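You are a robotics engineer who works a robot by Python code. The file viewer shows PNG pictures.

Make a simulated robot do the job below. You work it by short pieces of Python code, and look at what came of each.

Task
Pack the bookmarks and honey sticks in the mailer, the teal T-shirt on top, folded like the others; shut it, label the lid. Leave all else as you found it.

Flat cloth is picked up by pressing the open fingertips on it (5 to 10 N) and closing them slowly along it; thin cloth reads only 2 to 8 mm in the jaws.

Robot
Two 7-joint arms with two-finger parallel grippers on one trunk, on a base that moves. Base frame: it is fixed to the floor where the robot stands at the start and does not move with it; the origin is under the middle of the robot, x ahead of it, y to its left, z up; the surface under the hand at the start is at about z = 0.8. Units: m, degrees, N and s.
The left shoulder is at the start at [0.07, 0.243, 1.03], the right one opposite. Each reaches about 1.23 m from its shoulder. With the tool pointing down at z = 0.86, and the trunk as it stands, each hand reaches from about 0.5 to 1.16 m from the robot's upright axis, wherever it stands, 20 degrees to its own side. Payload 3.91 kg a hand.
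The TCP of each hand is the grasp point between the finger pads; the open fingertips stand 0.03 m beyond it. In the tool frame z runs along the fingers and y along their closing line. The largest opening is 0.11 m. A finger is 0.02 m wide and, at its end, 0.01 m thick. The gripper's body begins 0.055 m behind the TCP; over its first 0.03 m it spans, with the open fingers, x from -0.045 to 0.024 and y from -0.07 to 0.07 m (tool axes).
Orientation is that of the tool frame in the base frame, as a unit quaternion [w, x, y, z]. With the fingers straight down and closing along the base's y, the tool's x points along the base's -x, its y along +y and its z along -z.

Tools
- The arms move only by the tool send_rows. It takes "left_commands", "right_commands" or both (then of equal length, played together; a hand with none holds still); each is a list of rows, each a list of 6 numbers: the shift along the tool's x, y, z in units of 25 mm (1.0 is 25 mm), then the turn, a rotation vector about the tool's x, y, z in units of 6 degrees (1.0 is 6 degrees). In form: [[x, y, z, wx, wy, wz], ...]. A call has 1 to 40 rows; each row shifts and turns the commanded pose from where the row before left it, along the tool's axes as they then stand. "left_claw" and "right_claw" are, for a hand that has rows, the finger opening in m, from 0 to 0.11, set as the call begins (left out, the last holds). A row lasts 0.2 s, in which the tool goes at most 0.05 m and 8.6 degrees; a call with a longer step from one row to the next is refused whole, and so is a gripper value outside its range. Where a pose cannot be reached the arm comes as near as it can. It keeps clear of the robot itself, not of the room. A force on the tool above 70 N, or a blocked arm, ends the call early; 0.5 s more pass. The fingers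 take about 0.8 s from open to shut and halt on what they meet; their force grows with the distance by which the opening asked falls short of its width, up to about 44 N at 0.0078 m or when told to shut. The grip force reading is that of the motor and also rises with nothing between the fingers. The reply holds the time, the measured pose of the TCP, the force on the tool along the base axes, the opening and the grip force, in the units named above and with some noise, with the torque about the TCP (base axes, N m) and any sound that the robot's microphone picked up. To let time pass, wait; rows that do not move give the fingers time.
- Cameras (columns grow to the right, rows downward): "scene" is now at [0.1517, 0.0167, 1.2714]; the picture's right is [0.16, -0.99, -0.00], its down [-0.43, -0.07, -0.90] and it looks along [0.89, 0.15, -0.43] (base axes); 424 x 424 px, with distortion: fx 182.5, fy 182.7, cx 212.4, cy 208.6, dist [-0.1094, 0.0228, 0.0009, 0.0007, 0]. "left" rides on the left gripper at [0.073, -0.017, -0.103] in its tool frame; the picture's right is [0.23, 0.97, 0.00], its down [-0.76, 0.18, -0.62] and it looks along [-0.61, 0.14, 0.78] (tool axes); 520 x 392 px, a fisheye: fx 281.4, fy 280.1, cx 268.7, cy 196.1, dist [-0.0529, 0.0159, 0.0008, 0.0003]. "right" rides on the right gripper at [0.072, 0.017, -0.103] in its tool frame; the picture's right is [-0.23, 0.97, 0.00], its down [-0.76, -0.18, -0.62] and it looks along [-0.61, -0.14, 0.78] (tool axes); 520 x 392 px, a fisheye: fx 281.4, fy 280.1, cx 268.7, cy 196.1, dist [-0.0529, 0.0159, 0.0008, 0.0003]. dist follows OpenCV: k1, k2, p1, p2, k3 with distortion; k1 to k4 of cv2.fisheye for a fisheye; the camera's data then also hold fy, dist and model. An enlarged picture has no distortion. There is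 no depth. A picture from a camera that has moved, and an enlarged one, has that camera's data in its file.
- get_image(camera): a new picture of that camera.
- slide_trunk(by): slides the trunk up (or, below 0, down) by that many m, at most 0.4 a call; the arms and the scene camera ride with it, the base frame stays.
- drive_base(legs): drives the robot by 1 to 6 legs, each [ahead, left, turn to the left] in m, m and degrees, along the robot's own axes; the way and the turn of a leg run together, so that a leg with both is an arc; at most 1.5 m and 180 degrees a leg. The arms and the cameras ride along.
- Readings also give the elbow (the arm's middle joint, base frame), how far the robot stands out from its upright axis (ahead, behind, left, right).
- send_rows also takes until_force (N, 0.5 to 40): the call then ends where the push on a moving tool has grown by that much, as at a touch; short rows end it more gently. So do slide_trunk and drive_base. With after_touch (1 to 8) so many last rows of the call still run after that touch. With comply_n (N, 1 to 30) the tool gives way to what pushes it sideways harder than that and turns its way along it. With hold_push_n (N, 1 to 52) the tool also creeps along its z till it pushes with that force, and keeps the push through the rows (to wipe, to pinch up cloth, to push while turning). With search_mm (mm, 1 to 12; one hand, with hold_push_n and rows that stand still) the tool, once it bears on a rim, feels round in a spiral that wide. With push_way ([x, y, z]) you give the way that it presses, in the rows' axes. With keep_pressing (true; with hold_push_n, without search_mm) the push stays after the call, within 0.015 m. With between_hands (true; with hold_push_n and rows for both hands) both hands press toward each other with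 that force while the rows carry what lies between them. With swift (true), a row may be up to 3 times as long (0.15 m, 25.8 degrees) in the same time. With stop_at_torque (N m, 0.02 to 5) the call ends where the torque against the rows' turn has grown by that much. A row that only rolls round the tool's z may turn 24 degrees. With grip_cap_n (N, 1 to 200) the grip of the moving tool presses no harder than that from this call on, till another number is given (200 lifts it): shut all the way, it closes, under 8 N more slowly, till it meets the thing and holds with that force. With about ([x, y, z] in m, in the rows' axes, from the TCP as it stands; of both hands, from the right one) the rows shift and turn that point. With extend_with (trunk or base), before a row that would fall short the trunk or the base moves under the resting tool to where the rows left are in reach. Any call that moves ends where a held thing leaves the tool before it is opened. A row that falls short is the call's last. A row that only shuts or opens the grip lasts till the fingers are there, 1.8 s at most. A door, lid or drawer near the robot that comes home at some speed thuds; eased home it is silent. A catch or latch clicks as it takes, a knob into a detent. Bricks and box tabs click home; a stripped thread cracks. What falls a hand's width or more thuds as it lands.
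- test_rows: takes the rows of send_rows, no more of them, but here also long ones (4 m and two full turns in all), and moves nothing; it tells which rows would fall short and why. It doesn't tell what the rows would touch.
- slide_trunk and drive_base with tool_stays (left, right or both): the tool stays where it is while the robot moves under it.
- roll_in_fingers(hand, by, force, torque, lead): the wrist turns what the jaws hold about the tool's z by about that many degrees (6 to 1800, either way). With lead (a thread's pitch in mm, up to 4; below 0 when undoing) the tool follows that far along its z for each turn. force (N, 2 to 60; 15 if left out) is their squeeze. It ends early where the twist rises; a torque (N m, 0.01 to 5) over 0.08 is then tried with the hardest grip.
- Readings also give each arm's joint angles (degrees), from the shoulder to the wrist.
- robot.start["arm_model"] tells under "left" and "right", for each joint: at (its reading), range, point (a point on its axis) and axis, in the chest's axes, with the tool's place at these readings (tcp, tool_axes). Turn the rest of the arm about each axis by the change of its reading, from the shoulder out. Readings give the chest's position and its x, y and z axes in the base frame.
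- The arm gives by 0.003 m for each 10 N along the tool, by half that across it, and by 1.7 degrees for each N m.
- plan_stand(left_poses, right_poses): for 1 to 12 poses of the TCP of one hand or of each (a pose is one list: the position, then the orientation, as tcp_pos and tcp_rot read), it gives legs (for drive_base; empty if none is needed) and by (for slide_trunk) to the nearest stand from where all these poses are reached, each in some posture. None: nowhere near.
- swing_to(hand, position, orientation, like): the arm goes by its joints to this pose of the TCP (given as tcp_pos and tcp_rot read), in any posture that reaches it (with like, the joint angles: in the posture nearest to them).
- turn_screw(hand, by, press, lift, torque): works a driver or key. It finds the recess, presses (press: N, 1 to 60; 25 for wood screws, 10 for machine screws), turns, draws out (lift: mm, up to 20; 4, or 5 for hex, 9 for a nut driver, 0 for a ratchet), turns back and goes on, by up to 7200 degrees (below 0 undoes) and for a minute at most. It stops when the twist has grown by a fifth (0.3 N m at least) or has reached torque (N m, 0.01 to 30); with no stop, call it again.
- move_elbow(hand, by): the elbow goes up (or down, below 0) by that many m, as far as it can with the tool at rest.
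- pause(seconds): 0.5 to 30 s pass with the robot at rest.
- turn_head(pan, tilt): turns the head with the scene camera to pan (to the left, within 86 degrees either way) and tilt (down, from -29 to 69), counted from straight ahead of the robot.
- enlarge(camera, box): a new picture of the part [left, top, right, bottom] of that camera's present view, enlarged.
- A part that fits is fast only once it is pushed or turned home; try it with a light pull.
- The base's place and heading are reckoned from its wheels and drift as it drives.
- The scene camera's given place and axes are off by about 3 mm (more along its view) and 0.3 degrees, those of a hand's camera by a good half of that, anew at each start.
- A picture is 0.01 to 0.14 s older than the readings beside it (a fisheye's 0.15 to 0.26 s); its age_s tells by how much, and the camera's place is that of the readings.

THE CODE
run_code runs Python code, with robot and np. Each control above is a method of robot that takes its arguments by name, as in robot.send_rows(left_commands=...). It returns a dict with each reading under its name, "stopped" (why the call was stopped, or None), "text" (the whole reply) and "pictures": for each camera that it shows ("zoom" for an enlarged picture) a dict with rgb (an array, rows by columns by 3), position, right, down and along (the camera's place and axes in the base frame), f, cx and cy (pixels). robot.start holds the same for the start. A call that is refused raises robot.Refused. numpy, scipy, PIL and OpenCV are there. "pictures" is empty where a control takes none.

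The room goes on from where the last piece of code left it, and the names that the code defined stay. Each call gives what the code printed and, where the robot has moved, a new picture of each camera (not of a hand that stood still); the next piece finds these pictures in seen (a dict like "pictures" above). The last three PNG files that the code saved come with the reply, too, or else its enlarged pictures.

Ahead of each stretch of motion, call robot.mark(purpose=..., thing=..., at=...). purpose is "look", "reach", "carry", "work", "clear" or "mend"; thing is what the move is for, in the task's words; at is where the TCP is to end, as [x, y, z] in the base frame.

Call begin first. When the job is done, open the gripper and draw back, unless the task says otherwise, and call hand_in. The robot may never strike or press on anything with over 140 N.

Request:
begin()

```text
The code runs in /workdir/runs/start0.
time: 0.0
left_tcp_pos: [0.6497, 0.4357, 1.0114]
left_tcp_rot: [-0.001, 0.0, 1.0, 0.0]
left_force: [-0.5, 0.0, -0.2]
left_ft_torque: [0.0, -0.03, 0.0]
left_opening: 0.11
left_grasp_force: 0.0
left_joint angles: [74.4, 67.6, -50.2, 114.5, 94.9, -115.2, 45.9]
left_elbow: [0.3006, 0.7332, 0.9898]
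right_tcp_pos: [0.6912, -0.2371, 1.0377]
right_tcp_rot: [-0.001, 0.0, 1.0, -0.001]
right_force: [0.5, 0.0, -0.3]
right_ft_torque: [0.02, -0.01, 0.01]
right_opening: 0.11
right_grasp_force: 0.1
right_joint angles: [85.0, 48.6, -60.1, 112.0, 96.7, -115.3, 64.0]
right_elbow: [0.4512, -0.6284, 1.0166]
trunk travel left (down, up): [-0.475, 0.465]
robot x, y, heading: [-0.0005, -0.0009, 0.1]
stands out: [0.754, 0.27, 0.828, 0.721]
chest position: [0.0091, 0.0002, 1.0295]
chest axes: [[1.0, 0.0, -0.0086], [0.0, 1.0, -0.0012], [0.0086, 0.0012, 1.0]]
head pan, tilt: [9.5, 25.0]
at 0 s; pictures: scene, right, left
```

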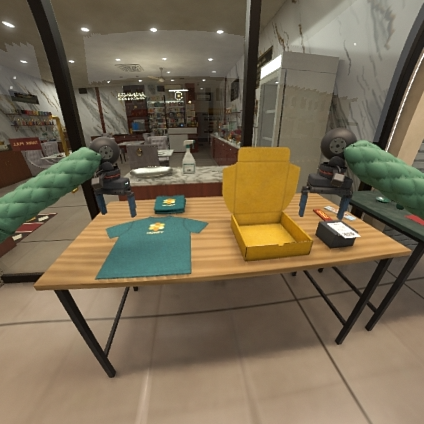

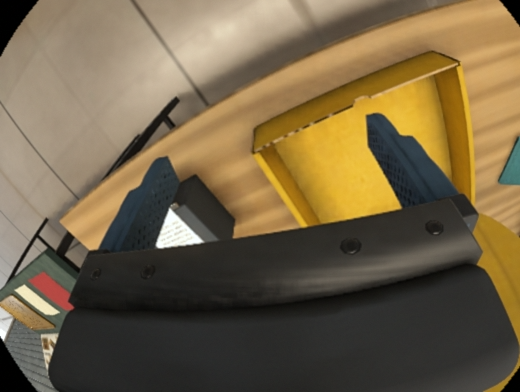

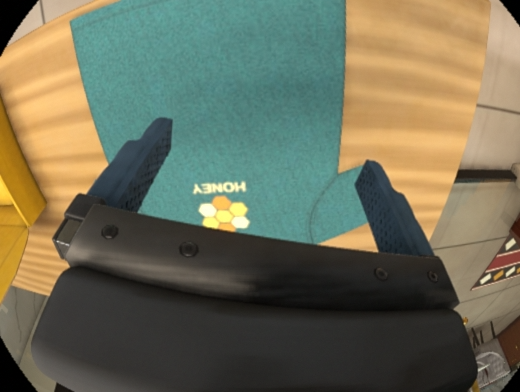

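```python
import json
print(robot.start.keys())
print(robot.start['arm_model'])
for k,p in robot.start['pictures'].items(): print(k,{a:b for a,b in p.items() if a!='rgb'})
z1=robot.enlarge(camera='scene',box=[85,180,225,320])
z2=robot.enlarge(camera='scene',box=[205,135,335,265])
z3=robot.enlarge(camera='scene',box=[295,180,375,260])
print(z1.keys(), {a:b for a,b in z1['pictures']['zoom'].items() if a!='rgb'}, z1['pictures']['zoom']['rgb'].shape)
```

```text
dict_keys(['stopped', 'text', 'time', 'left_tcp_pos', 'left_tcp_rot', 'left_force', 'left_ft_torque', 'left_opening', 'left_grasp_force', 'left_joint angles', 'left_elbow', 'right_tcp_pos', 'right_tcp_rot', 'right_force', 'right_ft_torque', 'right_opening', 'right_grasp_force', 'right_joint angles', 'right_elbow', 'trunk travel left (down, up)', 'robot x, y, heading', 'stands out', 'chest position', 'chest axes', 'head pan, tilt', 'pictures', 'arm_model'])
{'left': {'at': [74.38, 67.6, -50.21, 114.52, 94.91, -115.15, 45.88], 'range': [[-66.0, 170.0], [-23.0, 147.0], [-147.0, 147.0], [2.0, 144.0], [-164.0, 164.0], [-115.0, 115.0], [-172.0, 172.0]], 'point': [[0.0611, 0.1547, 0.0014], [0.0611, 0.2413, 0.0016], [0.1208, 0.3913, -0.0144], [0.2918, 0.7304, -0.0356], [0.4169, 0.6532, 0.0371], [0.6284, 0.4324, 0.1844], [0.6293, 0.4325, 0.1294]], 'axis': [[0.0, -1.0, -0.0012], [0.2609, -0.0011, 0.9654], [-0.3679, -0.9247, 0.0983], [0.3707, -0.2428, -0.8964], [-0.6232, 0.6506, -0.434], [-0.7178, -0.6961, -0.0127], [-0.016, -0.0017, 0.9999]], 'slides': [False, False, False, False, False, False, False], 'tcp': [0.6315, 0.4327, -0.0056], 'tool_axes': [[-0.9999, 0.0001, -0.016], [0.0, 1.0, 0.0017], [0.016, 0.0017, -0.9999]]}, 'right': {'at': [85.05, 48.57, -60.1, 111.99, 96.7, -115.27, 64.0], 'range': [[-66.0, 170.0], [-23.0, 147.0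], [-147.0, 147.0], [2.0, 144.0], [-164.0, 164.0], [-115.0, 115.0], [-172.0, 172.0]], 'point': [[0.0612, -0.1571, 0.0011], [0.0612, -0.2437, 0.001], [0.1682, -0.3653, -0.0075], [0.4434, -0.6279, -0.0107], [0.538, -0.516, 0.063], [0.6703, -0.2403, 0.2104], [0.6712, -0.2402, 0.1554]], 'axis': [[0.0, -1.0, -0.0012], [-0.0778, 0.0012, -0.997], [0.6598, -0.7497, -0.0523], [-0.3052, -0.3309, 0.8929], [0.3898, 0.8121, 0.4342], [0.8985, -0.4387, 0.0138], [0.016, 0.0012, -0.9999]], 'slides': [False, False, False, False, False, False, False], 'tcp': [0.6733, -0.2401, 0.0204], 'tool_axes': [[-0.9999, 0.0003, -0.016], [0.0003, 1.0, 0.0012], [0.016, 0.0012, -0.9999]]}}
scene {'position': array([0.1517, 0.0167, 1.2714]), 'right': array([ 1.648e-01, -9.863e-01, -2.000e-04]), 'down': array([-0.4251, -0.0708, -0.9024]), 'along': array([ 0.89  ,  0.1489, -0.4309]), 'f': 182.5, 'cx': 212.4, 'cy': 208.6, 'fy': 182.7, 'dist': array([-0.1094,  0.0228,  0.0009,  0.0007,  0.    ]), 'model': 'radial', 'age_s': 0.036}
right {'position': array([ 0.6187, -0.2208,  1.1418]), 'right': array([ 0.2264,  0.9741, -0.0015]), 'down': array([ 0.7621, -0.1761,  0.6231]), 'along': array([ 0.6066, -0.1422, -0.7821]), 'f': 281.4, 'cx': 268.7, 'cy': 196.1, 'fy': 280.1, 'dist': array([-0.0529,  0.0159,  0.0008,  0.0003]), 'model': 'fisheye', 'age_s': 0.197}
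left {'position': array([0.5761, 0.4196, 1.1138]), 'right': array([-2.274e-01,  9.739e-01,  3.000e-04]), 'down': array([0.7617, 0.1776, 0.623 ]), 'along': array([ 0.6067,  0.1419, -0.7821]), 'f': 281.4, 'cx': 268.7, 'cy': 196.1, 'fy': 280.1, 'dist': array([-0.0529,  0.0159,  0.0008,  0.0003]), 'model': 'fisheye', 'age_s': 0.193}
dict_keys(['stopped', 'text', '2.77 times; it has an f, cx and cy of its own', 'pictures']) {'position': array([0.1517, 0.0167, 1.2714]), 'right': array([ 1.648e-01, -9.863e-01, -2.000e-04]), 'down': array([-0.4251, -0.0708, -0.9024]), 'along': array([ 0.89  ,  0.1489, -0.4309]), 'f': 505.7, 'cx': 387.6, 'cy': 85.1, 'age_s': 0.036} (424, 424, 3)
at 0 s; pictures: 002_zoom.png, 003_zoom.png, 004_zoom.png
```

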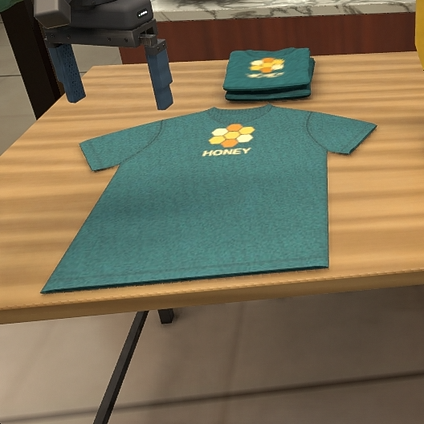

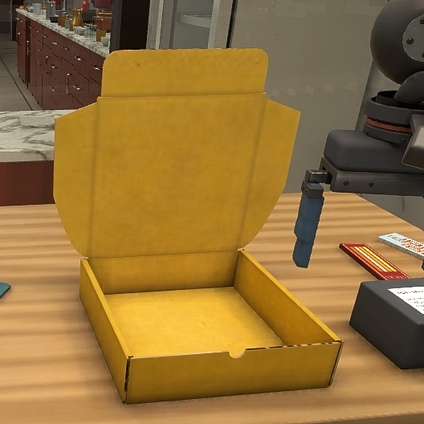

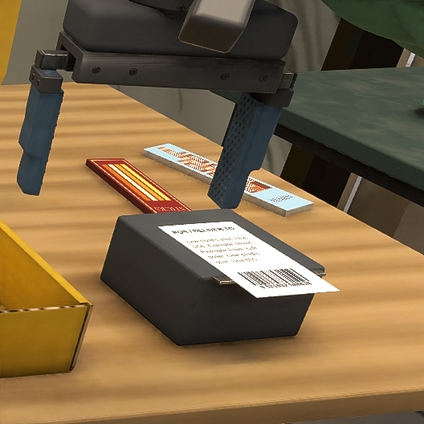

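```python
import cv2, os
from PIL import Image
Z={}
def zoom(cam,box,name=None,scale=2):
    z=robot.enlarge(camera=cam,box=box)['pictures']['zoom']
    if name:
        Z[name]=z
        im=Image.fromarray(z['rgb']); im=im.resize((im.width*scale,im.height*scale),Image.LANCZOS); im.save(name+'.png')
    return z
zoom('scene',[150,185,192,227],'stack');
zoom('scene',[305,195,365,255],'items');
zoom('scene',[225,205,320,270],'boxlow');
print(os.getcwd(), os.listdir('.'))
```

```text
/workdir/runs/start0 ['now.json', 'boxlow.png', '.link', '.new', '.mark', '.shown', 'printed.txt', 'stack.png', 'pics', 'items.png']
at 0 s; pictures: stack.png, items.png, boxlow.png
```

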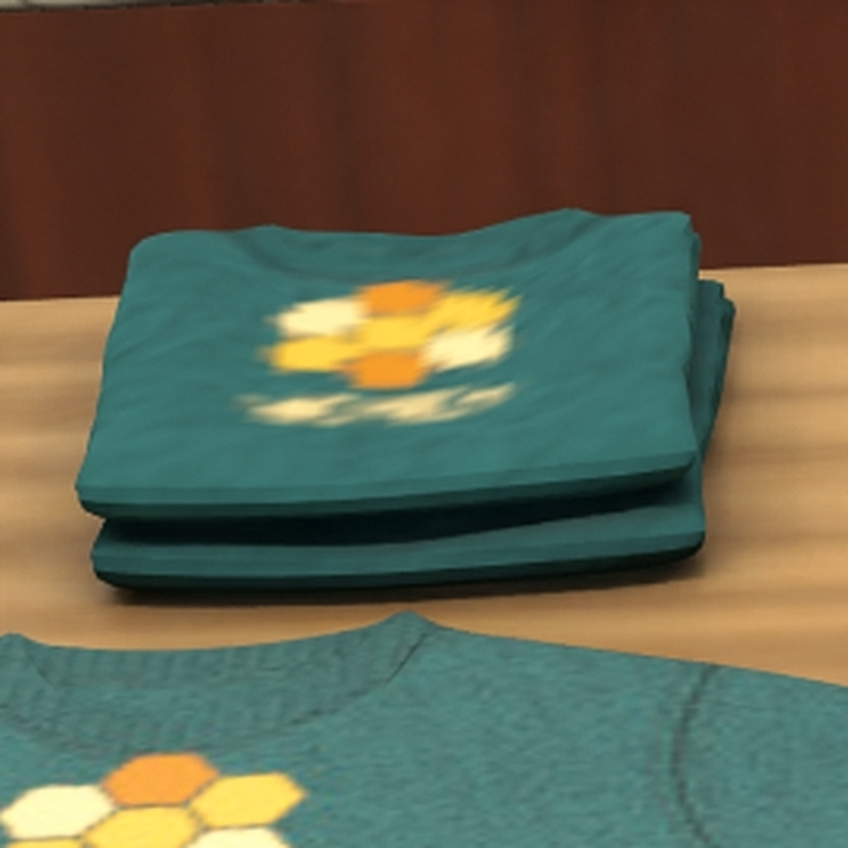

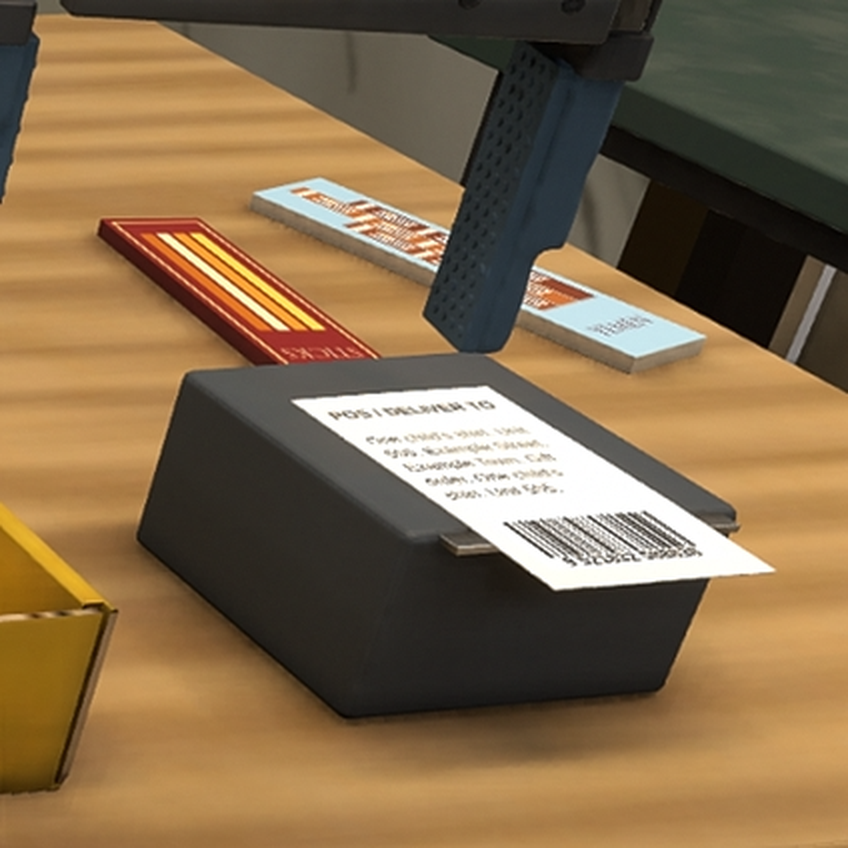

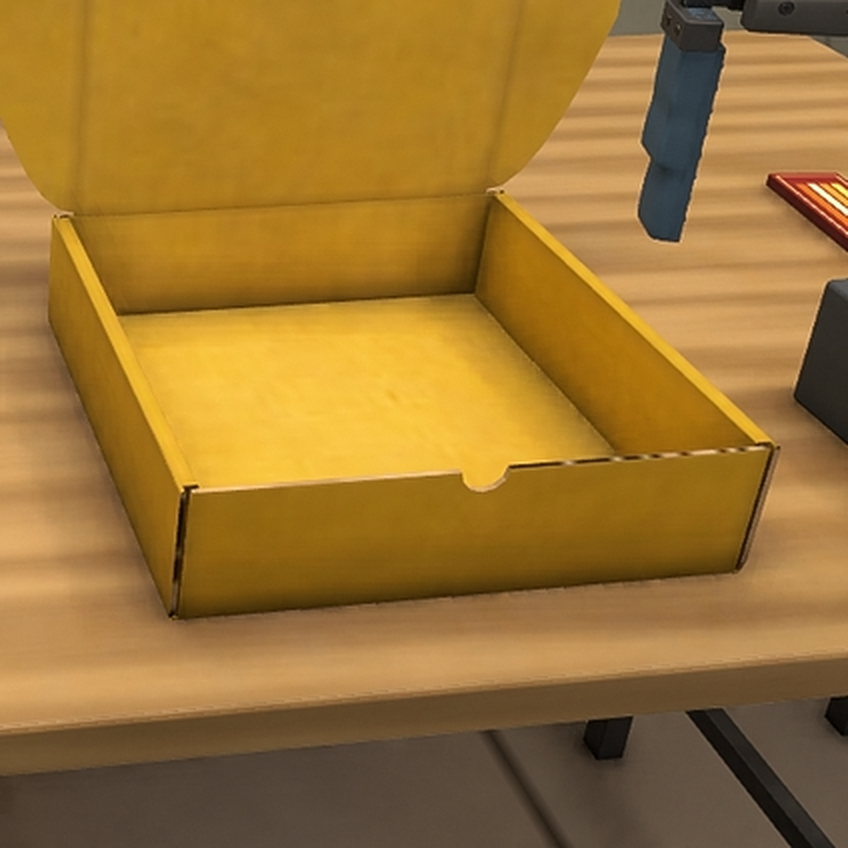

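```python
from scipy.spatial.transform import Rotation as Rot
def ray(p,u,v):
    f=p['f']; fy=p.get('fy',f)
    K=np.array([[f,0,p['cx']],[0,fy,p['cy']],[0,0,1.]])
    pt=np.array([[[u,v]]],float)
    if p.get('model')=='fisheye':
        x,y=cv2.fisheye.undistortPoints(pt,K,np.array(p['dist'],float)).ravel()
    elif p.get('model')=='radial':
        x,y=cv2.undistortPointsIter(pt,K,np.array(p['dist'],float),None,None,(3,100,1e-10)).ravel()
    else:
        x,y=(u-p['cx'])/f,(v-p['cy'])/fy
    d=np.array(p['right'])*x+np.array(p['down'])*y+np.array(p['along'])
    return np.array(p['position'],float),d/np.linalg.norm(d)
def onz(p,u,v,z):
    o,d=ray(p,u,v); return o+d*(z-o[2])/d[2]
def proj(p,X):
    X=np.atleast_2d(np.array(X,float))-np.array(p['position'])
    c=np.stack([X@np.array(p['right']),X@np.array(p['down']),X@np.array(p['along'])],1)
    f=p['f']; fy=p.get('fy',f)
    if p.get('model')=='fisheye':
        r=np.hypot(c[:,0],c[:,1]); th=np.arctan2(r,c[:,2]); k=p['dist']
        td=th*(1+k[0]*th**2+k[1]*th**4+k[2]*th**6+k[3]*th**8)
        x=c[:,0]/np.maximum(r,1e-9)*td; y=c[:,1]/np.maximum(r,1e-9)*td
    else:
        x=c[:,0]/c[:,2]; y=c[:,1]/c[:,2]
        if p.get('model')=='radial':
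            k1,k2,p1,p2,k3=p['dist']; r2=x*x+y*y; s=1+k1*r2+k2*r2**2+k3*r2**3
            x,y=x*s+2*p1*x*y+p2*(r2+2*x*x), y*s+p1*(r2+2*y*y)+2*p2*x*y
    return np.stack([x*f+p['cx'],y*fy+p['cy']],1)
def tri(*obs):
    A=np.zeros((3,3));b=np.zeros(3);rs=[]
    for p,u,v in obs:
        o,d=ray(p,u,v);M=np.eye(3)-np.outer(d,d);A+=M;b+=M@o;rs.append((o,M))
    X=np.linalg.solve(A,b)
    return X,[round(float(np.linalg.norm(M@(X-o))),4) for o,M in rs]
def ortho(p,x0,x1,y0,y1,z,res=0.001,name=None,grid=0.05):
    xs=np.arange(x1,x0,-res); ys=np.arange(y1,y0,-res)
    XX,YY=np.meshgrid(xs,ys,indexing='ij')
    uv=proj(p,np.stack([XX.ravel(),YY.ravel(),np.full(XX.size,z)],1)).astype(np.float32)
    im=cv2.remap(np.ascontiguousarray(p['rgb']),uv[:,0].reshape(XX.shape),uv[:,1].reshape(XX.shape),cv2.INTER_CUBIC)
    if grid:
        for x in np.arange(np.ceil(x0/grid)*grid,x1,grid):
            r=int(round((x1-x)/res)); 
            if r<im.shape[0]: im[r,::3]=(255,255,255)
            cv2.putText(im,'%.2f'%x,(2,r-2),0,0.4,(255,255,0),1)
        for y in np.arange(np.ceil(y0/grid)*grid,y1,grid):
            c=int(round((y1-y)/res)); 
            if c<im.shape[1]: im[::3,c]=(255,255,255)
            cv2.putText(im,'%.2f'%y,(c+2,12),0,0.4,(255,255,0),1)
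    if name: Image.fromarray(im).save(name+'.png')
    return im
np.set_printoptions(precision=4,suppress=True,linewidth=160)
zoom('right',[235,20,485,270],'rbox');
zoom('left',[50,0,400,260],'lshirt');
zoom('right',[130,150,250,270],'rlabel');
for k in ['rbox','lshirt','rlabel']: print(Z[k]['rgb'].shape)
```

```text
(520, 520, 3)
(520, 520, 3)
(520, 520, 3)
at 0 s; pictures: rbox.png, lshirt.png, rlabel.png
```

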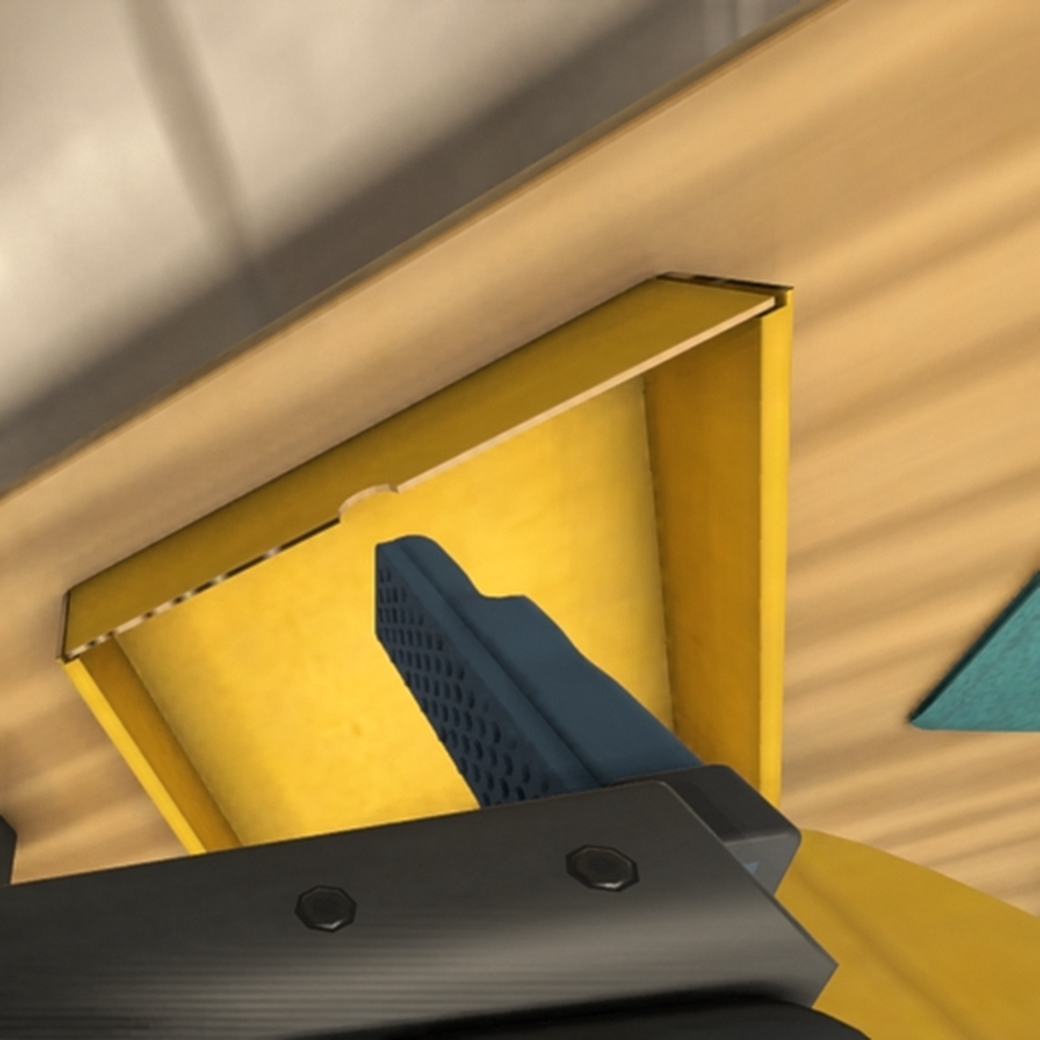

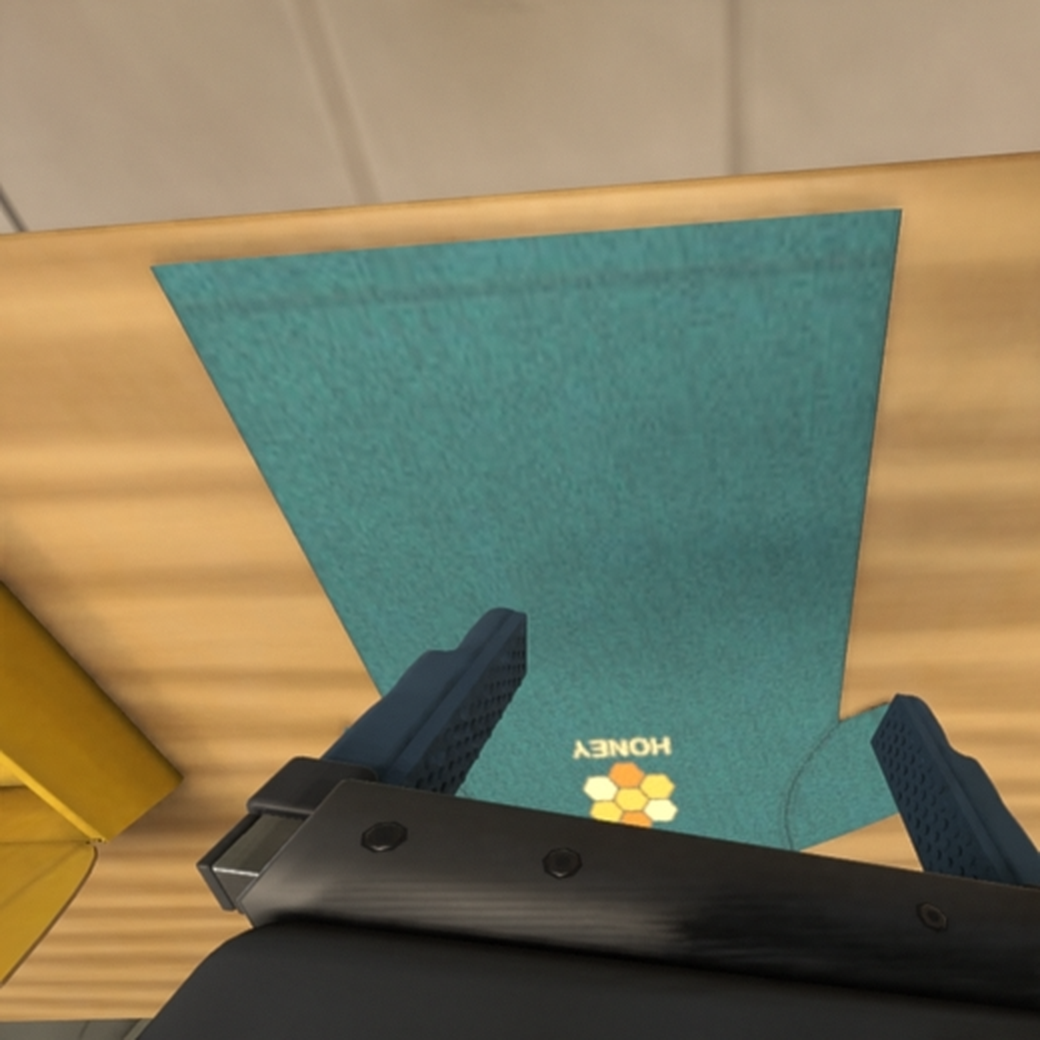

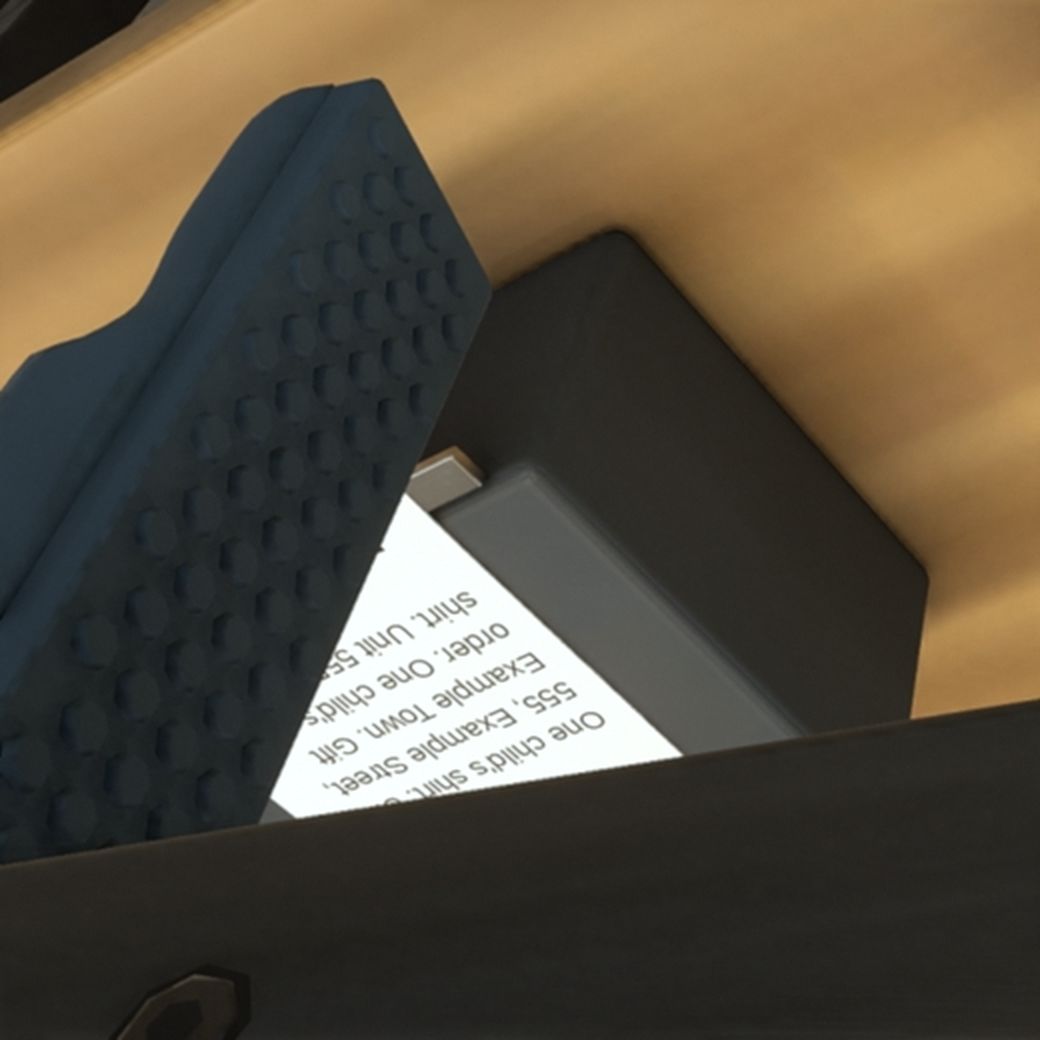

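```python
Z['shirt']=z1['pictures']['zoom']; Z['box']=z2['pictures']['zoom']; Z['lab0']=z3['pictures']['zoom']
def O(n,u,v,s=2): return (Z[n],(u+.5)/s-.5,(v+.5)/s-.5)
print('box FL bottom',tri(O('boxlow',172,617),O('rbox',664,272)))
print('box FL top',tri(O('boxlow',183,487),O('rbox',793,288)))
print('box FR bottom',tri(O('boxlow',741,571),O('rbox',64,594)))
print('box FR top',tri(O('boxlow',780,446),O('rbox',57,659)))
print('box BL bottom',tri(O('boxlow',48,322),O('lshirt',183,777)))
print('box BL top',tri(O('boxlow',52,217),O('lshirt',103,843)))
print('shirt hem L',tri(O('shirt',41,291,1),O('lshirt',901,210)))
print('shirt hem R',tri(O('shirt',329,266,1),O('lshirt',152,267)))
print('sleeve R low',tri(O('shirt',347,154,1),O('rbox',910,720)))
print('disp FL bottom',tri(O('items',345,716),O('rlabel',622,230)))
print('disp BL bottom',tri(O('items',137,540),O('rlabel',928,575)))
print('disp FL top',tri(O('items',405,540),O('rlabel',528,472)))
print('bar',tri(O('items',456,549),O('rlabel',455,457)))
S0=robot.start['pictures']['scene']
ortho(S0,0.45,1.25,-0.75,0.75,0.8,res=0.00125,name='o1');
```

```text
box FL bottom (array([ 0.6897, -0.0167,  0.8032]), [0.0003, 0.0003])
box FL top (array([ 0.6896, -0.0168,  0.8719]), [0.0011, 0.0011])
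box FR bottom (array([ 0.7681, -0.2759,  0.7986]), [0.0009, 0.0009])
box FR top (array([ 0.7647, -0.2748,  0.8706]), [0.0008, 0.0008])
box BL bottom (array([0.9359, 0.056 , 0.798 ]), [0.0008, 0.0008])
box BL top (array([0.9372, 0.0565, 0.868 ]), [0.0003, 0.0003])
shirt hem L (array([0.5083, 0.4867, 0.8001]), [0.0, 0.0])
shirt hem R (array([0.6014, 0.1663, 0.7986]), [0.0011, 0.0011])
sleeve R low (array([1.0106, 0.2495, 0.7123]), [0.0191, 0.0191])
disp FL bottom (array([ 0.8171, -0.3783,  0.8023]), [0.0005, 0.0005])
disp BL bottom (array([ 0.9212, -0.3488,  0.7996]), [0.0006, 0.0006])
disp FL top (array([ 0.8203, -0.3803,  0.8704]), [0.0016, 0.0016])
bar (array([ 0.8117, -0.3896,  0.8738]), [0.0008, 0.0008])
at 0 s; pictures: o1.png
```

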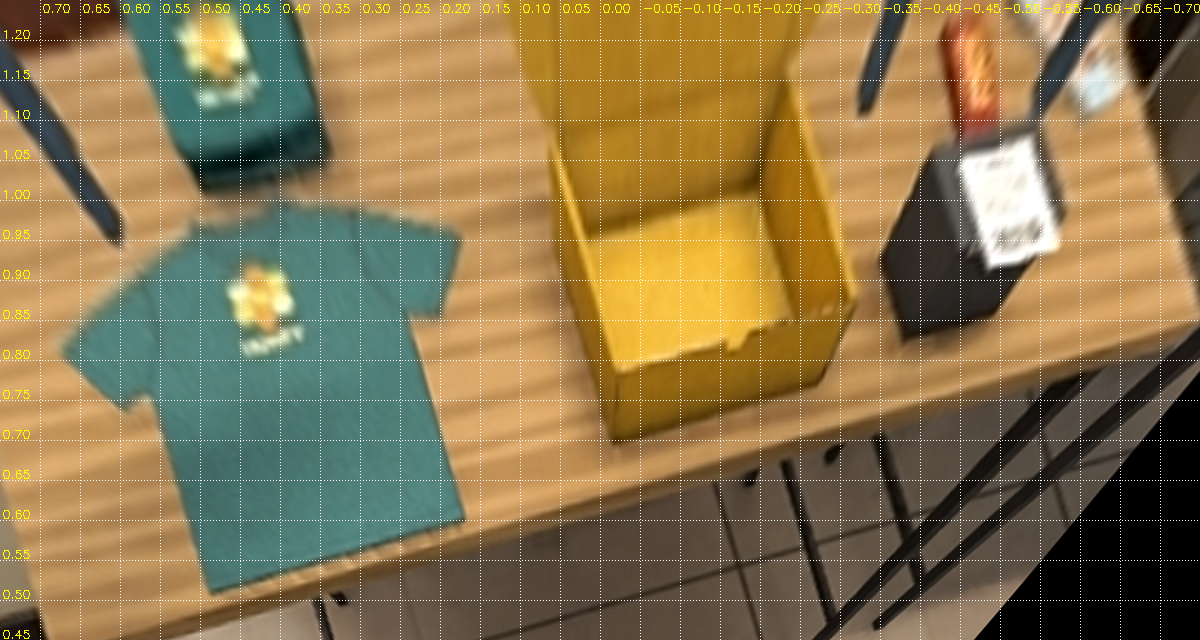

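```python
TH=np.radians(16.3)
U=np.array([np.cos(TH),np.sin(TH),0]);V=np.array([-np.sin(TH),np.cos(TH),0]);W=np.array([0,0,1.])
RT=np.stack([U,V,W],1)
def T2B(p): return np.array(p,float)@RT.T
def B2T(p): return np.array(p,float)@RT
def orthoT(ps,u0,u1,v0,v1,z,res=0.001,name=None,grid=0.05):
    if isinstance(ps,dict): ps=[ps]
    us=np.arange(u1,u0,-res); vs=np.arange(v1,v0,-res)
    UU,VV=np.meshgrid(us,vs,indexing='ij')
    X=T2B(np.stack([UU.ravel(),VV.ravel(),np.full(UU.size,z)],1))
    im=np.zeros(UU.shape+(3,),np.uint8)
    for p in ps:
        uv=proj(p,X).astype(np.float32); h,w=p['rgb'].shape[:2]
        ok=((uv[:,0]>=1)&(uv[:,0]<=w-2)&(uv[:,1]>=1)&(uv[:,1]<=h-2)&((X-p['position'])@p['along']>0)).reshape(UU.shape)
        t=cv2.remap(np.ascontiguousarray(p['rgb']),uv[:,0].reshape(UU.shape),uv[:,1].reshape(UU.shape),cv2.INTER_CUBIC)
        im[ok]=t[ok]
    if grid:
        for x in np.arange(np.ceil(u0/grid)*grid,u1,grid):
            r=int(round((u1-x)/res))
            if r<im.shape[0]: im[r,::4]=(255,255,255)
            cv2.putText(im,'%.2f'%x,(2,r-2),0,0.4,(255,255,0),1)
        for y in np.arange(np.ceil(v0/grid)*grid,v1,grid):
            c=int(round((v1-y)/res))
            if c<im.shape[1]: im[::4,c]=(255,255,255)
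            cv2.putText(im,'%.2f'%y,(c+2,12),0,0.4,(255,255,0),1)
    if name: Image.fromarray(im).save(name+'.png')
    return im
tiles=[robot.enlarge(camera='scene',box=[x,y,x+70,y+70])['pictures']['zoom'] for x in range(20,360,60) for y in (180,240)]
orthoT([S0]+tiles,0.55,1.45,-0.1,0.65,0.8,res=0.0008,name='o1');
orthoT([S0]+tiles,0.55,1.45,-1.0,-0.1,0.8,res=0.0009,name='o2');
orthoT([S0]+tiles,1.0,1.35,0.0,0.35,0.85,res=0.0005,name='o3');
```

```text
at 0 s; pictures: o1.png, o2.png, o3.png
```

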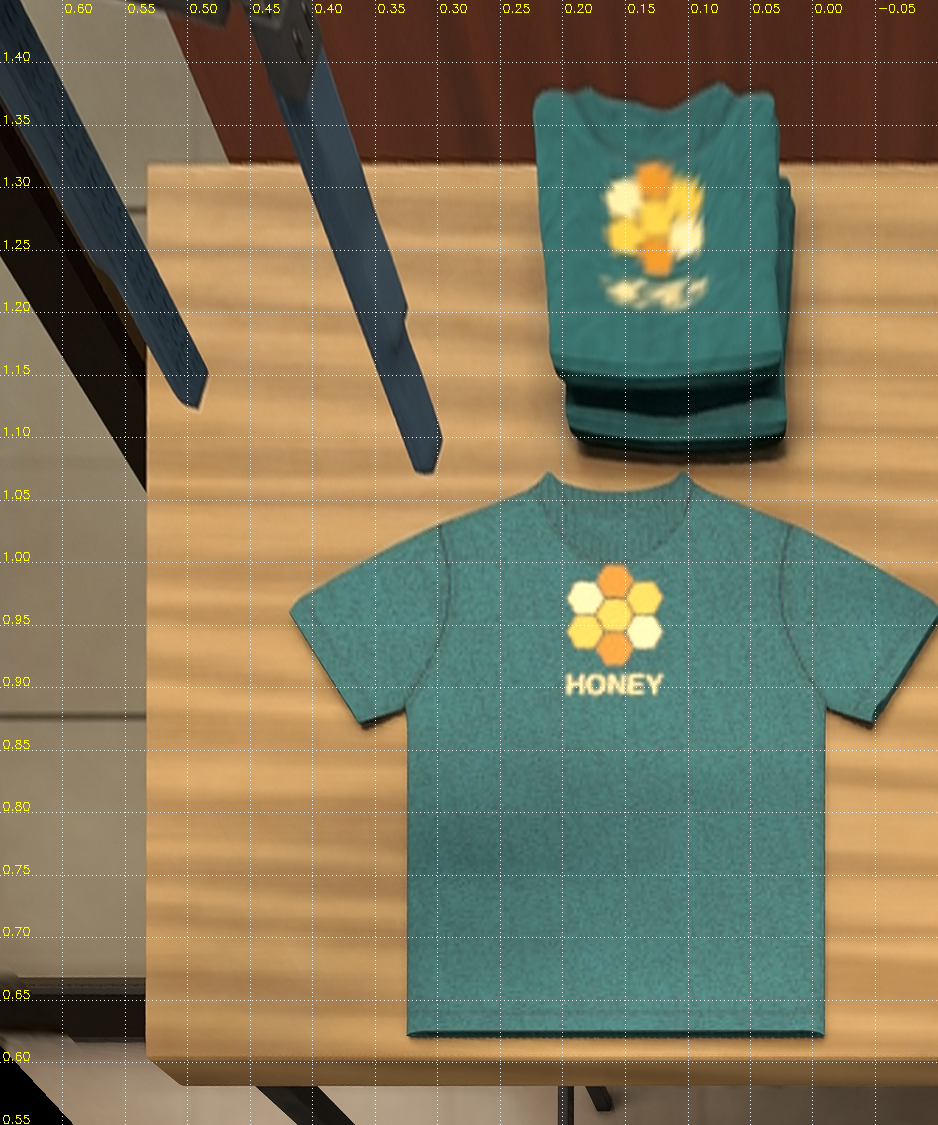

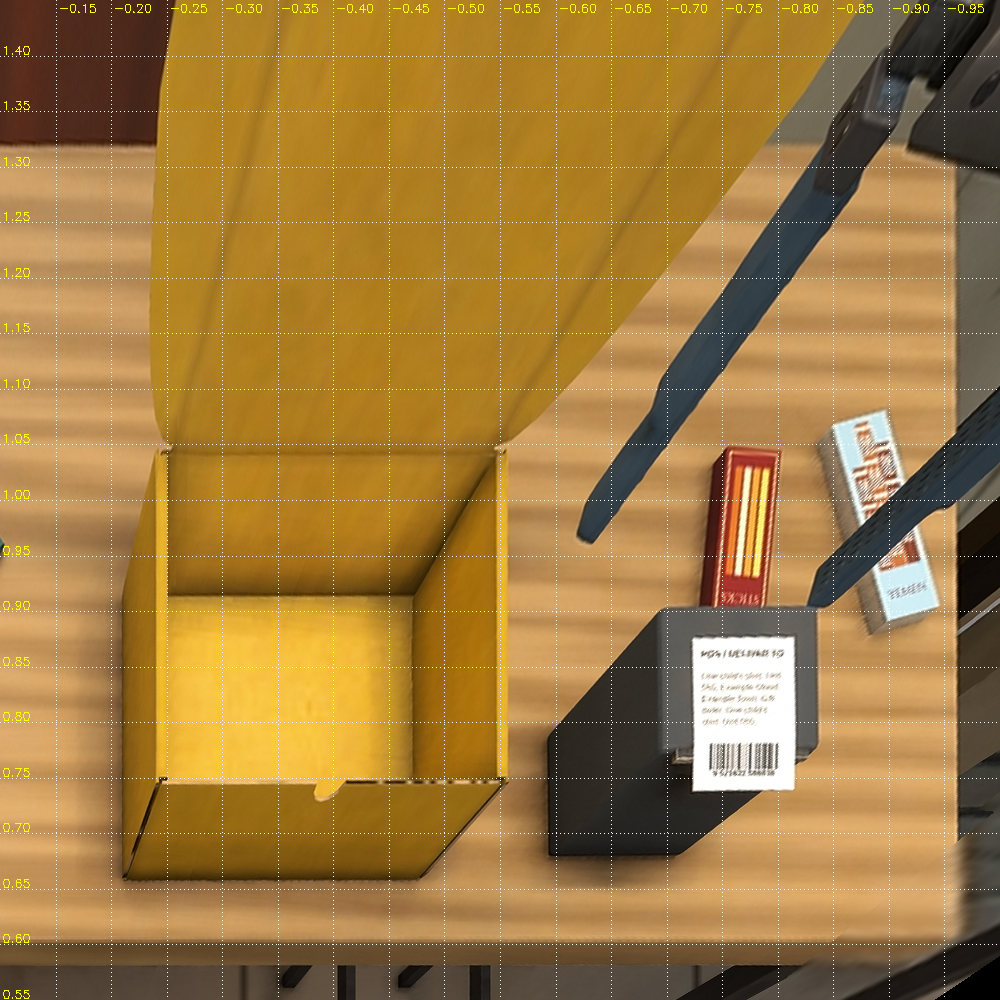

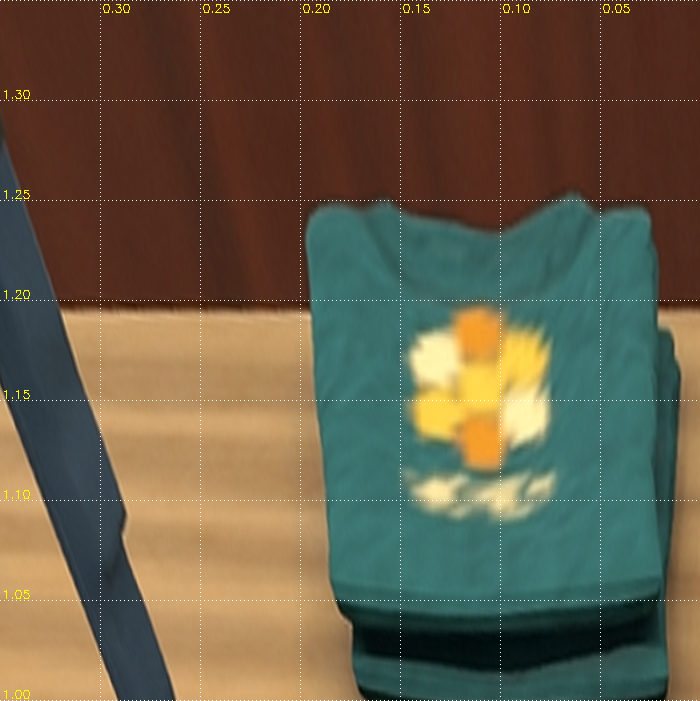

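```python
zoom('scene',[215,140,310,235],'lid');
AM=robot.start['arm_model']
def fk(hand,q,full=False):
    m=AM[hand]; R=np.eye(3); t=np.zeros(3); pts=[]
    for i in range(7):
        a=np.array(m['axis'][i]); a=a/np.linalg.norm(a); p=np.array(m['point'][i])
        pts.append(R@p+t)
        Ri=Rot.from_rotvec(a*np.radians(q[i]-m['at'][i])).as_matrix()
        t=t+R@(p-Ri@p); R=R@Ri
    P=R@np.array(m['tcp'])+t; Q=R@np.array(m['tool_axes']).T
    return (P,Q,np.array(pts)) if full else (P,Q)
st=robot.start
C=np.array(st['chest axes']).T; c0=np.array(st['chest position'])
for h in('left','right'):
    P,Q,pts=fk(h,st[h+'_joint angles'],True); print(C@P+c0, st[h+'_tcp_pos']); print(pts@C.T+c0)
for n,p in dict(FLb=[0.6897,-0.0167,0.8032],FLt=[0.6896,-0.0168,0.8719],FRb=[0.7681,-0.2759,0.7986],FRt=[0.7647,-0.2748,0.8706],BLb=[0.9359,0.056,0.798],BLt=[0.9372,0.0565,0.868],dFL=[0.8171,-0.3783,0.8023],dBL=[0.9212,-0.3488,0.7996],bar=[0.8117,-0.3896,0.8738]).items(): print(n,B2T(p))
print(robot.plan_stand(right_poses=[list(T2B([0.98,-0.87,0.835]))+[0,0,1,0]])['text'])
```

```text
[0.6406 0.4332 1.0182] [0.6497, 0.4357, 1.0114]
[[0.0702 0.1549 1.0302]
 [0.0702 0.2415 1.0303]
 [0.1298 0.3915 1.0136]
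 [0.3006 0.7306 0.9906]
 [0.4263 0.6535 1.0624]
 [0.6391 0.433  1.2083]
 [0.6395 0.433  1.1533]]
[ 0.6825 -0.2402  1.0439] [0.6912, -0.2371, 1.0377]
[[ 0.0703 -0.1569  1.0303]
 [ 0.0703 -0.2435  1.0303]
 [ 0.1772 -0.3652  1.0209]
 [ 0.4522 -0.6279  1.0154]
 [ 0.5475 -0.516   1.0881]
 [ 0.6813 -0.2401  1.2339]
 [ 0.6817 -0.2401  1.1789]]
FLb [ 0.6573 -0.2096  0.8032]
FLt [ 0.6572 -0.2097  0.8719]
FRb [ 0.6598 -0.4804  0.7986]
FRt [ 0.6568 -0.4784  0.8706]
BLb [ 0.914  -0.2089  0.798 ]
BLt [ 0.9154 -0.2088  0.868 ]
dFL [ 0.6781 -0.5924  0.8023]
dBL [ 0.7863 -0.5933  0.7996]
bar [ 0.6697 -0.6018  0.8738]
legs: [[0.3, -0.15, 0.0]]
by: 0.0
at 0 s; pictures: scene, lid.png
```

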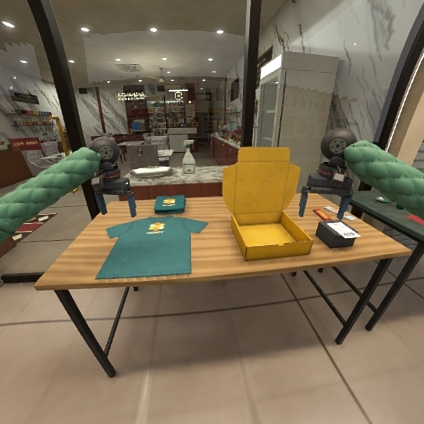

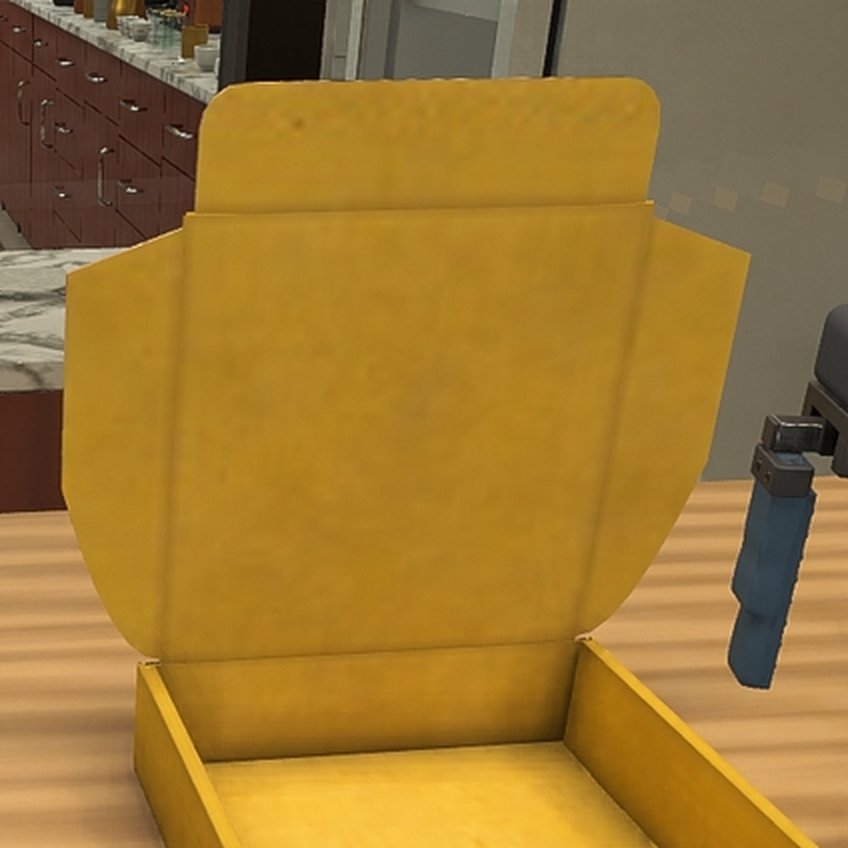

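```python
def sym(oL,oR,vc=-0.3445):
    o1,d1=[B2T(a) for a in ray(*oL)];o2,d2=[B2T(a) for a in ray(*oR)]
    o2=o2*[1,-1,1]+[0,2*vc,0]; d2=d2*[1,-1,1]
    A=np.zeros((3,3));b=np.zeros(3)
    for o,d in((o1,d1),(o2,d2)):
        M=np.eye(3)-np.outer(d,d);A+=M;b+=M@o
    X=np.linalg.solve(A,b);return X,round(X[1]-vc,4),round(np.linalg.norm(M@(X-o2)),4)
print('hinge',sym(O('lid',160,660),O('lid',577,638)))
print('lid top',sym(O('lid',186,213),O('lid',654,201)))
print('flap root top',sym(O('lid',183,229),O('lid',652,217)))
print('flap tip',sym(O('lid',67,274),O('lid',750,255)))
print('flap mid',sym(O('lid',62,492),O('lid',708,462)))
print('tuck root',sym(O('lid',196,211),O('lid',647,200)))
print('tuck side top',sym(O('lid',201,120),O('lid',661,108)))
print('tuck top',sym(O('lid',235,84),O('lid',632,77)))
print('wall in',sym(O('boxlow',192,487),O('boxlow',756,444)))
print('wall out',sym(O('boxlow',181,487),O('boxlow',779,446)))
for z in (0.81,):
  for n,pts in dict(honey=[(100,219),(203,218),(277,362),(381,357)],book=[(252,193),(318,178),(635,360),(706,338)]).items():
    print(n,[B2T(onz(*O('items',*p),z)) for p in pts])
print('bottoms',B2T(onz(*O('items',97,234),0.8)),B2T(onz(*O('items',250,207),0.8)),B2T(onz(*O('items',631,374),0.8)),B2T(onz(*O('items',702,352),0.8)))
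print('label',[B2T(onz(*O('items',*p),0.873)) for p in [(292,400),(489,386),(556,590),(775,571)]])
```

```text
hinge (array([ 0.9127, -0.2209,  0.8705]), np.float64(0.1236), np.float64(0.0003))
lid top (array([ 0.9147, -0.2218,  1.1193]), np.float64(0.1227), np.float64(0.0002))
flap root top (array([ 0.9153, -0.2209,  1.1111]), np.float64(0.1236), np.float64(0.0))
flap tip (array([ 0.9148, -0.1627,  1.0903]), np.float64(0.1818), np.float64(0.0001))
flap mid (array([ 0.9129, -0.1625,  0.9752]), np.float64(0.182), np.float64(0.0005))
tuck root (array([ 0.9133, -0.2265,  1.1202]), np.float64(0.118), np.float64(0.0))
tuck side top (array([ 0.9153, -0.2268,  1.1642]), np.float64(0.1177), np.float64(0.0009))
tuck top (array([ 0.9183, -0.2433,  1.1796]), np.float64(0.1012), np.float64(0.0002))
wall in (array([ 0.6655, -0.2159,  0.8663]), np.float64(0.1286), np.float64(0.0001))
wall out (array([ 0.6604, -0.2094,  0.8695]), np.float64(0.1351), np.float64(0.0009))
honey [array([ 1.0292, -0.7381,  0.81  ]), array([ 1.0244, -0.7881,  0.81  ]), array([ 0.89  , -0.7251,  0.81  ]), array([ 0.8887, -0.7721,  0.81  ])]
book [array([ 1.0479, -0.8312,  0.81  ]), array([ 1.0603, -0.8762,  0.81  ]), array([ 0.8735, -0.8774,  0.81  ]), array([ 0.8874, -0.9243,  0.81  ])]
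bottoms [ 1.0328 -0.7416  0.8   ] [ 1.0522 -0.8363  0.8   ] [ 0.8783 -0.8838  0.8   ] [ 0.8921 -0.9309  0.8   ]
label [array([ 0.763 , -0.6159,  0.873 ]), array([ 0.7637, -0.6931,  0.873 ]), array([ 0.647 , -0.6155,  0.873 ]), array([ 0.6481, -0.6916,  0.873 ])]
at 0 s; pictures: none, as the robot has not moved
```

```python
from scipy.optimize import least_squares
def Rz(a): return Rot.from_euler('z',a,degrees=True).as_matrix()
def Ry(a): return Rot.from_euler('y',a,degrees=True).as_matrix()
def Rx(a): return Rot.from_euler('x',a,degrees=True).as_matrix()
DOWN=np.diag([-1.,1,-1])
def ik(hand,P,R,stand,zc,q0=None,margin=2):
    # P,R in table frame; stand=(u,v,heading); zc chest height
    Rb=Rz(stand[2]); Pl=Rb.T@(np.array(P)-[stand[0],stand[1],zc])-[0.009,0,0]; Rl=Rb.T@R
    rg=np.array(AM[hand]['range']); lo=rg[:,0]+margin; hi=rg[:,1]-margin
    q0=np.clip(AM[hand]['at'] if q0 is None else q0,lo+.01,hi-.01)
    def f(q):
        p,r=fk(hand,q); return np.r_[(p-Pl)*100,Rot.from_matrix(r@Rl.T).as_rotvec()*30,(q-q0)*0.0005]
    s=least_squares(f,q0,bounds=(lo,hi))
    p,r,pts=fk(hand,s.x,True)
    return s.x,np.linalg.norm(p-Pl),np.degrees(Rot.from_matrix(r@Rl.T).magnitude()),(pts+[0.009,0,0])@Rb.T+[stand[0],stand[1],zc]
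def chk(name,hand,P,R,stand,zc,q0=None):
    q,e,a,pts=ik(hand,P,R,stand,zc,q0); print(name,hand,'q',q.round(),'err %.3f %.1f'%(e,a),'elbow',pts[3].round(2)); return q
for zc in (1.18,1.28,1.38):
    print('---',zc)
    s1=(0.12,-0.27,0); s2=(0.04,0.19,0)
    chk('book','right',[0.967,-0.877,0.832],Rz(15)@DOWN,s1,zc)
    chk('box','right',[0.79,-0.345,0.835],DOWN,s1,zc)
    chk('sh','left',[1.03,0.244,0.83],DOWN,s2,zc)
    chk('sh up','left',[1.03,0.36,1.19],DOWN,s2,zc)
    chk('sh dn','left',[1.03,0.0,0.83],DOWN,s2,zc)
    chk('hem','right',[0.645,0.244,0.83],DOWN,s2,zc)
    chk('hem up','right',[0.645,0.36,1.19],DOWN,s2,zc)
    chk('hem dn','right',[0.645,0.0,0.83],DOWN,s2,zc)
```

```text
--- 1.18
book right q [ 67.  59. -72.  75.  80. -85.  -1.] err 0.000 0.0 elbow [ 0.48 -0.96  1.07]
box right q [ 64.  37. -77. 112.  70. -95.  72.] err 0.000 0.0 elbow [ 0.6  -0.81  0.99]
sh left q [ 72.  14. -73.  56.  69. -91.  39.] err 0.000 0.0 elbow [0.62 0.53 1.03]
sh up left q [  91.   22.  -66.   59.   78. -111.   35.] err 0.000 0.0 elbow [0.63 0.6  1.21]
sh dn left q [ 76. -12. -76.  27.  69. -86.  38.] err 0.000 0.0 elbow [0.62 0.28 1.07]
hem right q [ 64.  25. -80. 114.  68. -98.  85.] err 0.000 0.0 elbow [ 0.57 -0.25  0.96]
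hem up right q [  91.   10.  -69.  103.   96. -110.   95.] err 0.000 0.0 elbow [ 0.65 -0.11  1.21]
hem dn right q [ 60.  51. -75. 123.  70. -92.  69.] err 0.000 0.0 elbow [ 0.43 -0.45  1.01]
--- 1.28
book right q [ 62.  57. -74.  70.  78. -78.  -3.] err 0.000 0.0 elbow [ 0.48 -0.95  1.14]
box right q [ 59.  36. -80. 108.  64. -89.  70.] err 0.000 0.0 elbow [ 0.59 -0.8   1.05]
sh left q [ 67.  12. -74.  50.  67. -84.  36.] err 0.000 0.0 elbow [0.61 0.51 1.09]
sh up left q [  84.   23.  -67.   62.   76. -106.   36.] err 0.000 0.0 elbow [0.62 0.62 1.25]
sh dn left q [ 73. -20. -75.   8.  67. -77.  29.] err 0.005 0.6 elbow [0.59 0.21 1.15]
hem right q [ 58.  25. -84. 109.  61. -92.  82.] err 0.000 0.0 elbow [ 0.54 -0.25  1.02]
hem up right q [  83.   11.  -73.  106.   88. -107.   95.] err 0.000 0.0 elbow [ 0.65 -0.12  1.23]
hem dn right q [ 55.  50. -80. 118.  63. -86.  67.] err 0.000 0.0 elbow [ 0.42 -0.45  1.07]
--- 1.38
book right q [ 57.  52. -75.  62.  78. -71.  -6.] err 0.000 0.0 elbow [ 0.5  -0.92  1.19]
box right q [ 54.  34. -83. 101.  58. -82.  68.] err 0.000 0.0 elbow [ 0.57 -0.79  1.11]
sh left q [ 63.   7. -76.  39.  66. -76.  31.] err 0.000 0.0 elbow [0.6  0.46 1.15]
sh up left q [  79.   24.  -68.   64.   73. -101.   36.] err 0.000 0.0 elbow [0.61 0.62 1.3 ]
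sh dn left q [ 67. -20. -75.   8.  65. -69.  29.] err 0.027 3.0 elbow [0.57 0.21 1.2 ]
hem right q [ 53.  24. -87. 102.  55. -86.  79.] err 0.000 0.0 elbow [ 0.52 -0.24  1.08]
hem up right q [  76.   12.  -76.  107.   80. -104.   93.] err 0.000 0.0 elbow [ 0.63 -0.13  1.26]
hem dn right q [ 50.  48. -83. 112.  57. -79.  65.] err 0.000 0.0 elbow [ 0.41 -0.43  1.13]
at 0 s; pictures: none, as the robot has not moved
```

```python
robot.mark(purpose='reach',thing='honey sticks',at=list(T2B([0.80,-0.51,1.25])))
r=robot.slide_trunk(by=0.21); print(r['stopped'])
r=robot.drive_base(legs=[[0.147,-0.252,16.2]]); print(r['stopped'])
r=robot.turn_head(pan=-10,tilt=42); print(r['text'])
print(B2T([*r['robot x, y, heading'][:2],0]))
```

```text
None
None
time: 6.9
left_tcp_pos: [0.6757, 0.3708, 1.22]
left_tcp_rot: [0.0, -0.142, 0.99, -0.001]
left_force: [0.3, -0.1, -0.2]
left_ft_torque: [0.01, -0.03, -0.01]
left_opening: 0.11
left_grasp_force: 0.2
left_joint angles: [74.6, 67.7, -50.3, 114.7, 95.2, -115.1, 46.0]
left_elbow: [0.2554, 0.5585, 1.1996]
right_tcp_pos: [0.9052, -0.2627, 1.247]
right_tcp_rot: [0.0, -0.142, 0.99, -0.001]
right_force: [0.6, 1.5, -0.2]
right_ft_torque: [0.03, 0.06, 0.01]
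right_opening: 0.11
right_grasp_force: 0.1
right_joint angles: [85.3, 48.7, -60.2, 112.1, 96.9, -115.3, 64.1]
right_elbow: [0.7858, -0.7035, 1.2228]
trunk travel left (down, up): [-0.684, 0.256]
robot x, y, heading: [0.1794, -0.2323, 16.4]
stands out: [0.754, 0.27, 0.829, 0.721]
chest position: [0.1865, -0.2251, 1.2391]
chest axes: [[0.9594, 0.2818, -0.0087], [-0.2818, 0.9595, -0.0012], [0.008, 0.0036, 1.0]]
head pan, tilt: [-10.0, 42.0]
[ 0.107  -0.2733  0.    ]
at 7 s; pictures: scene, right, left
```

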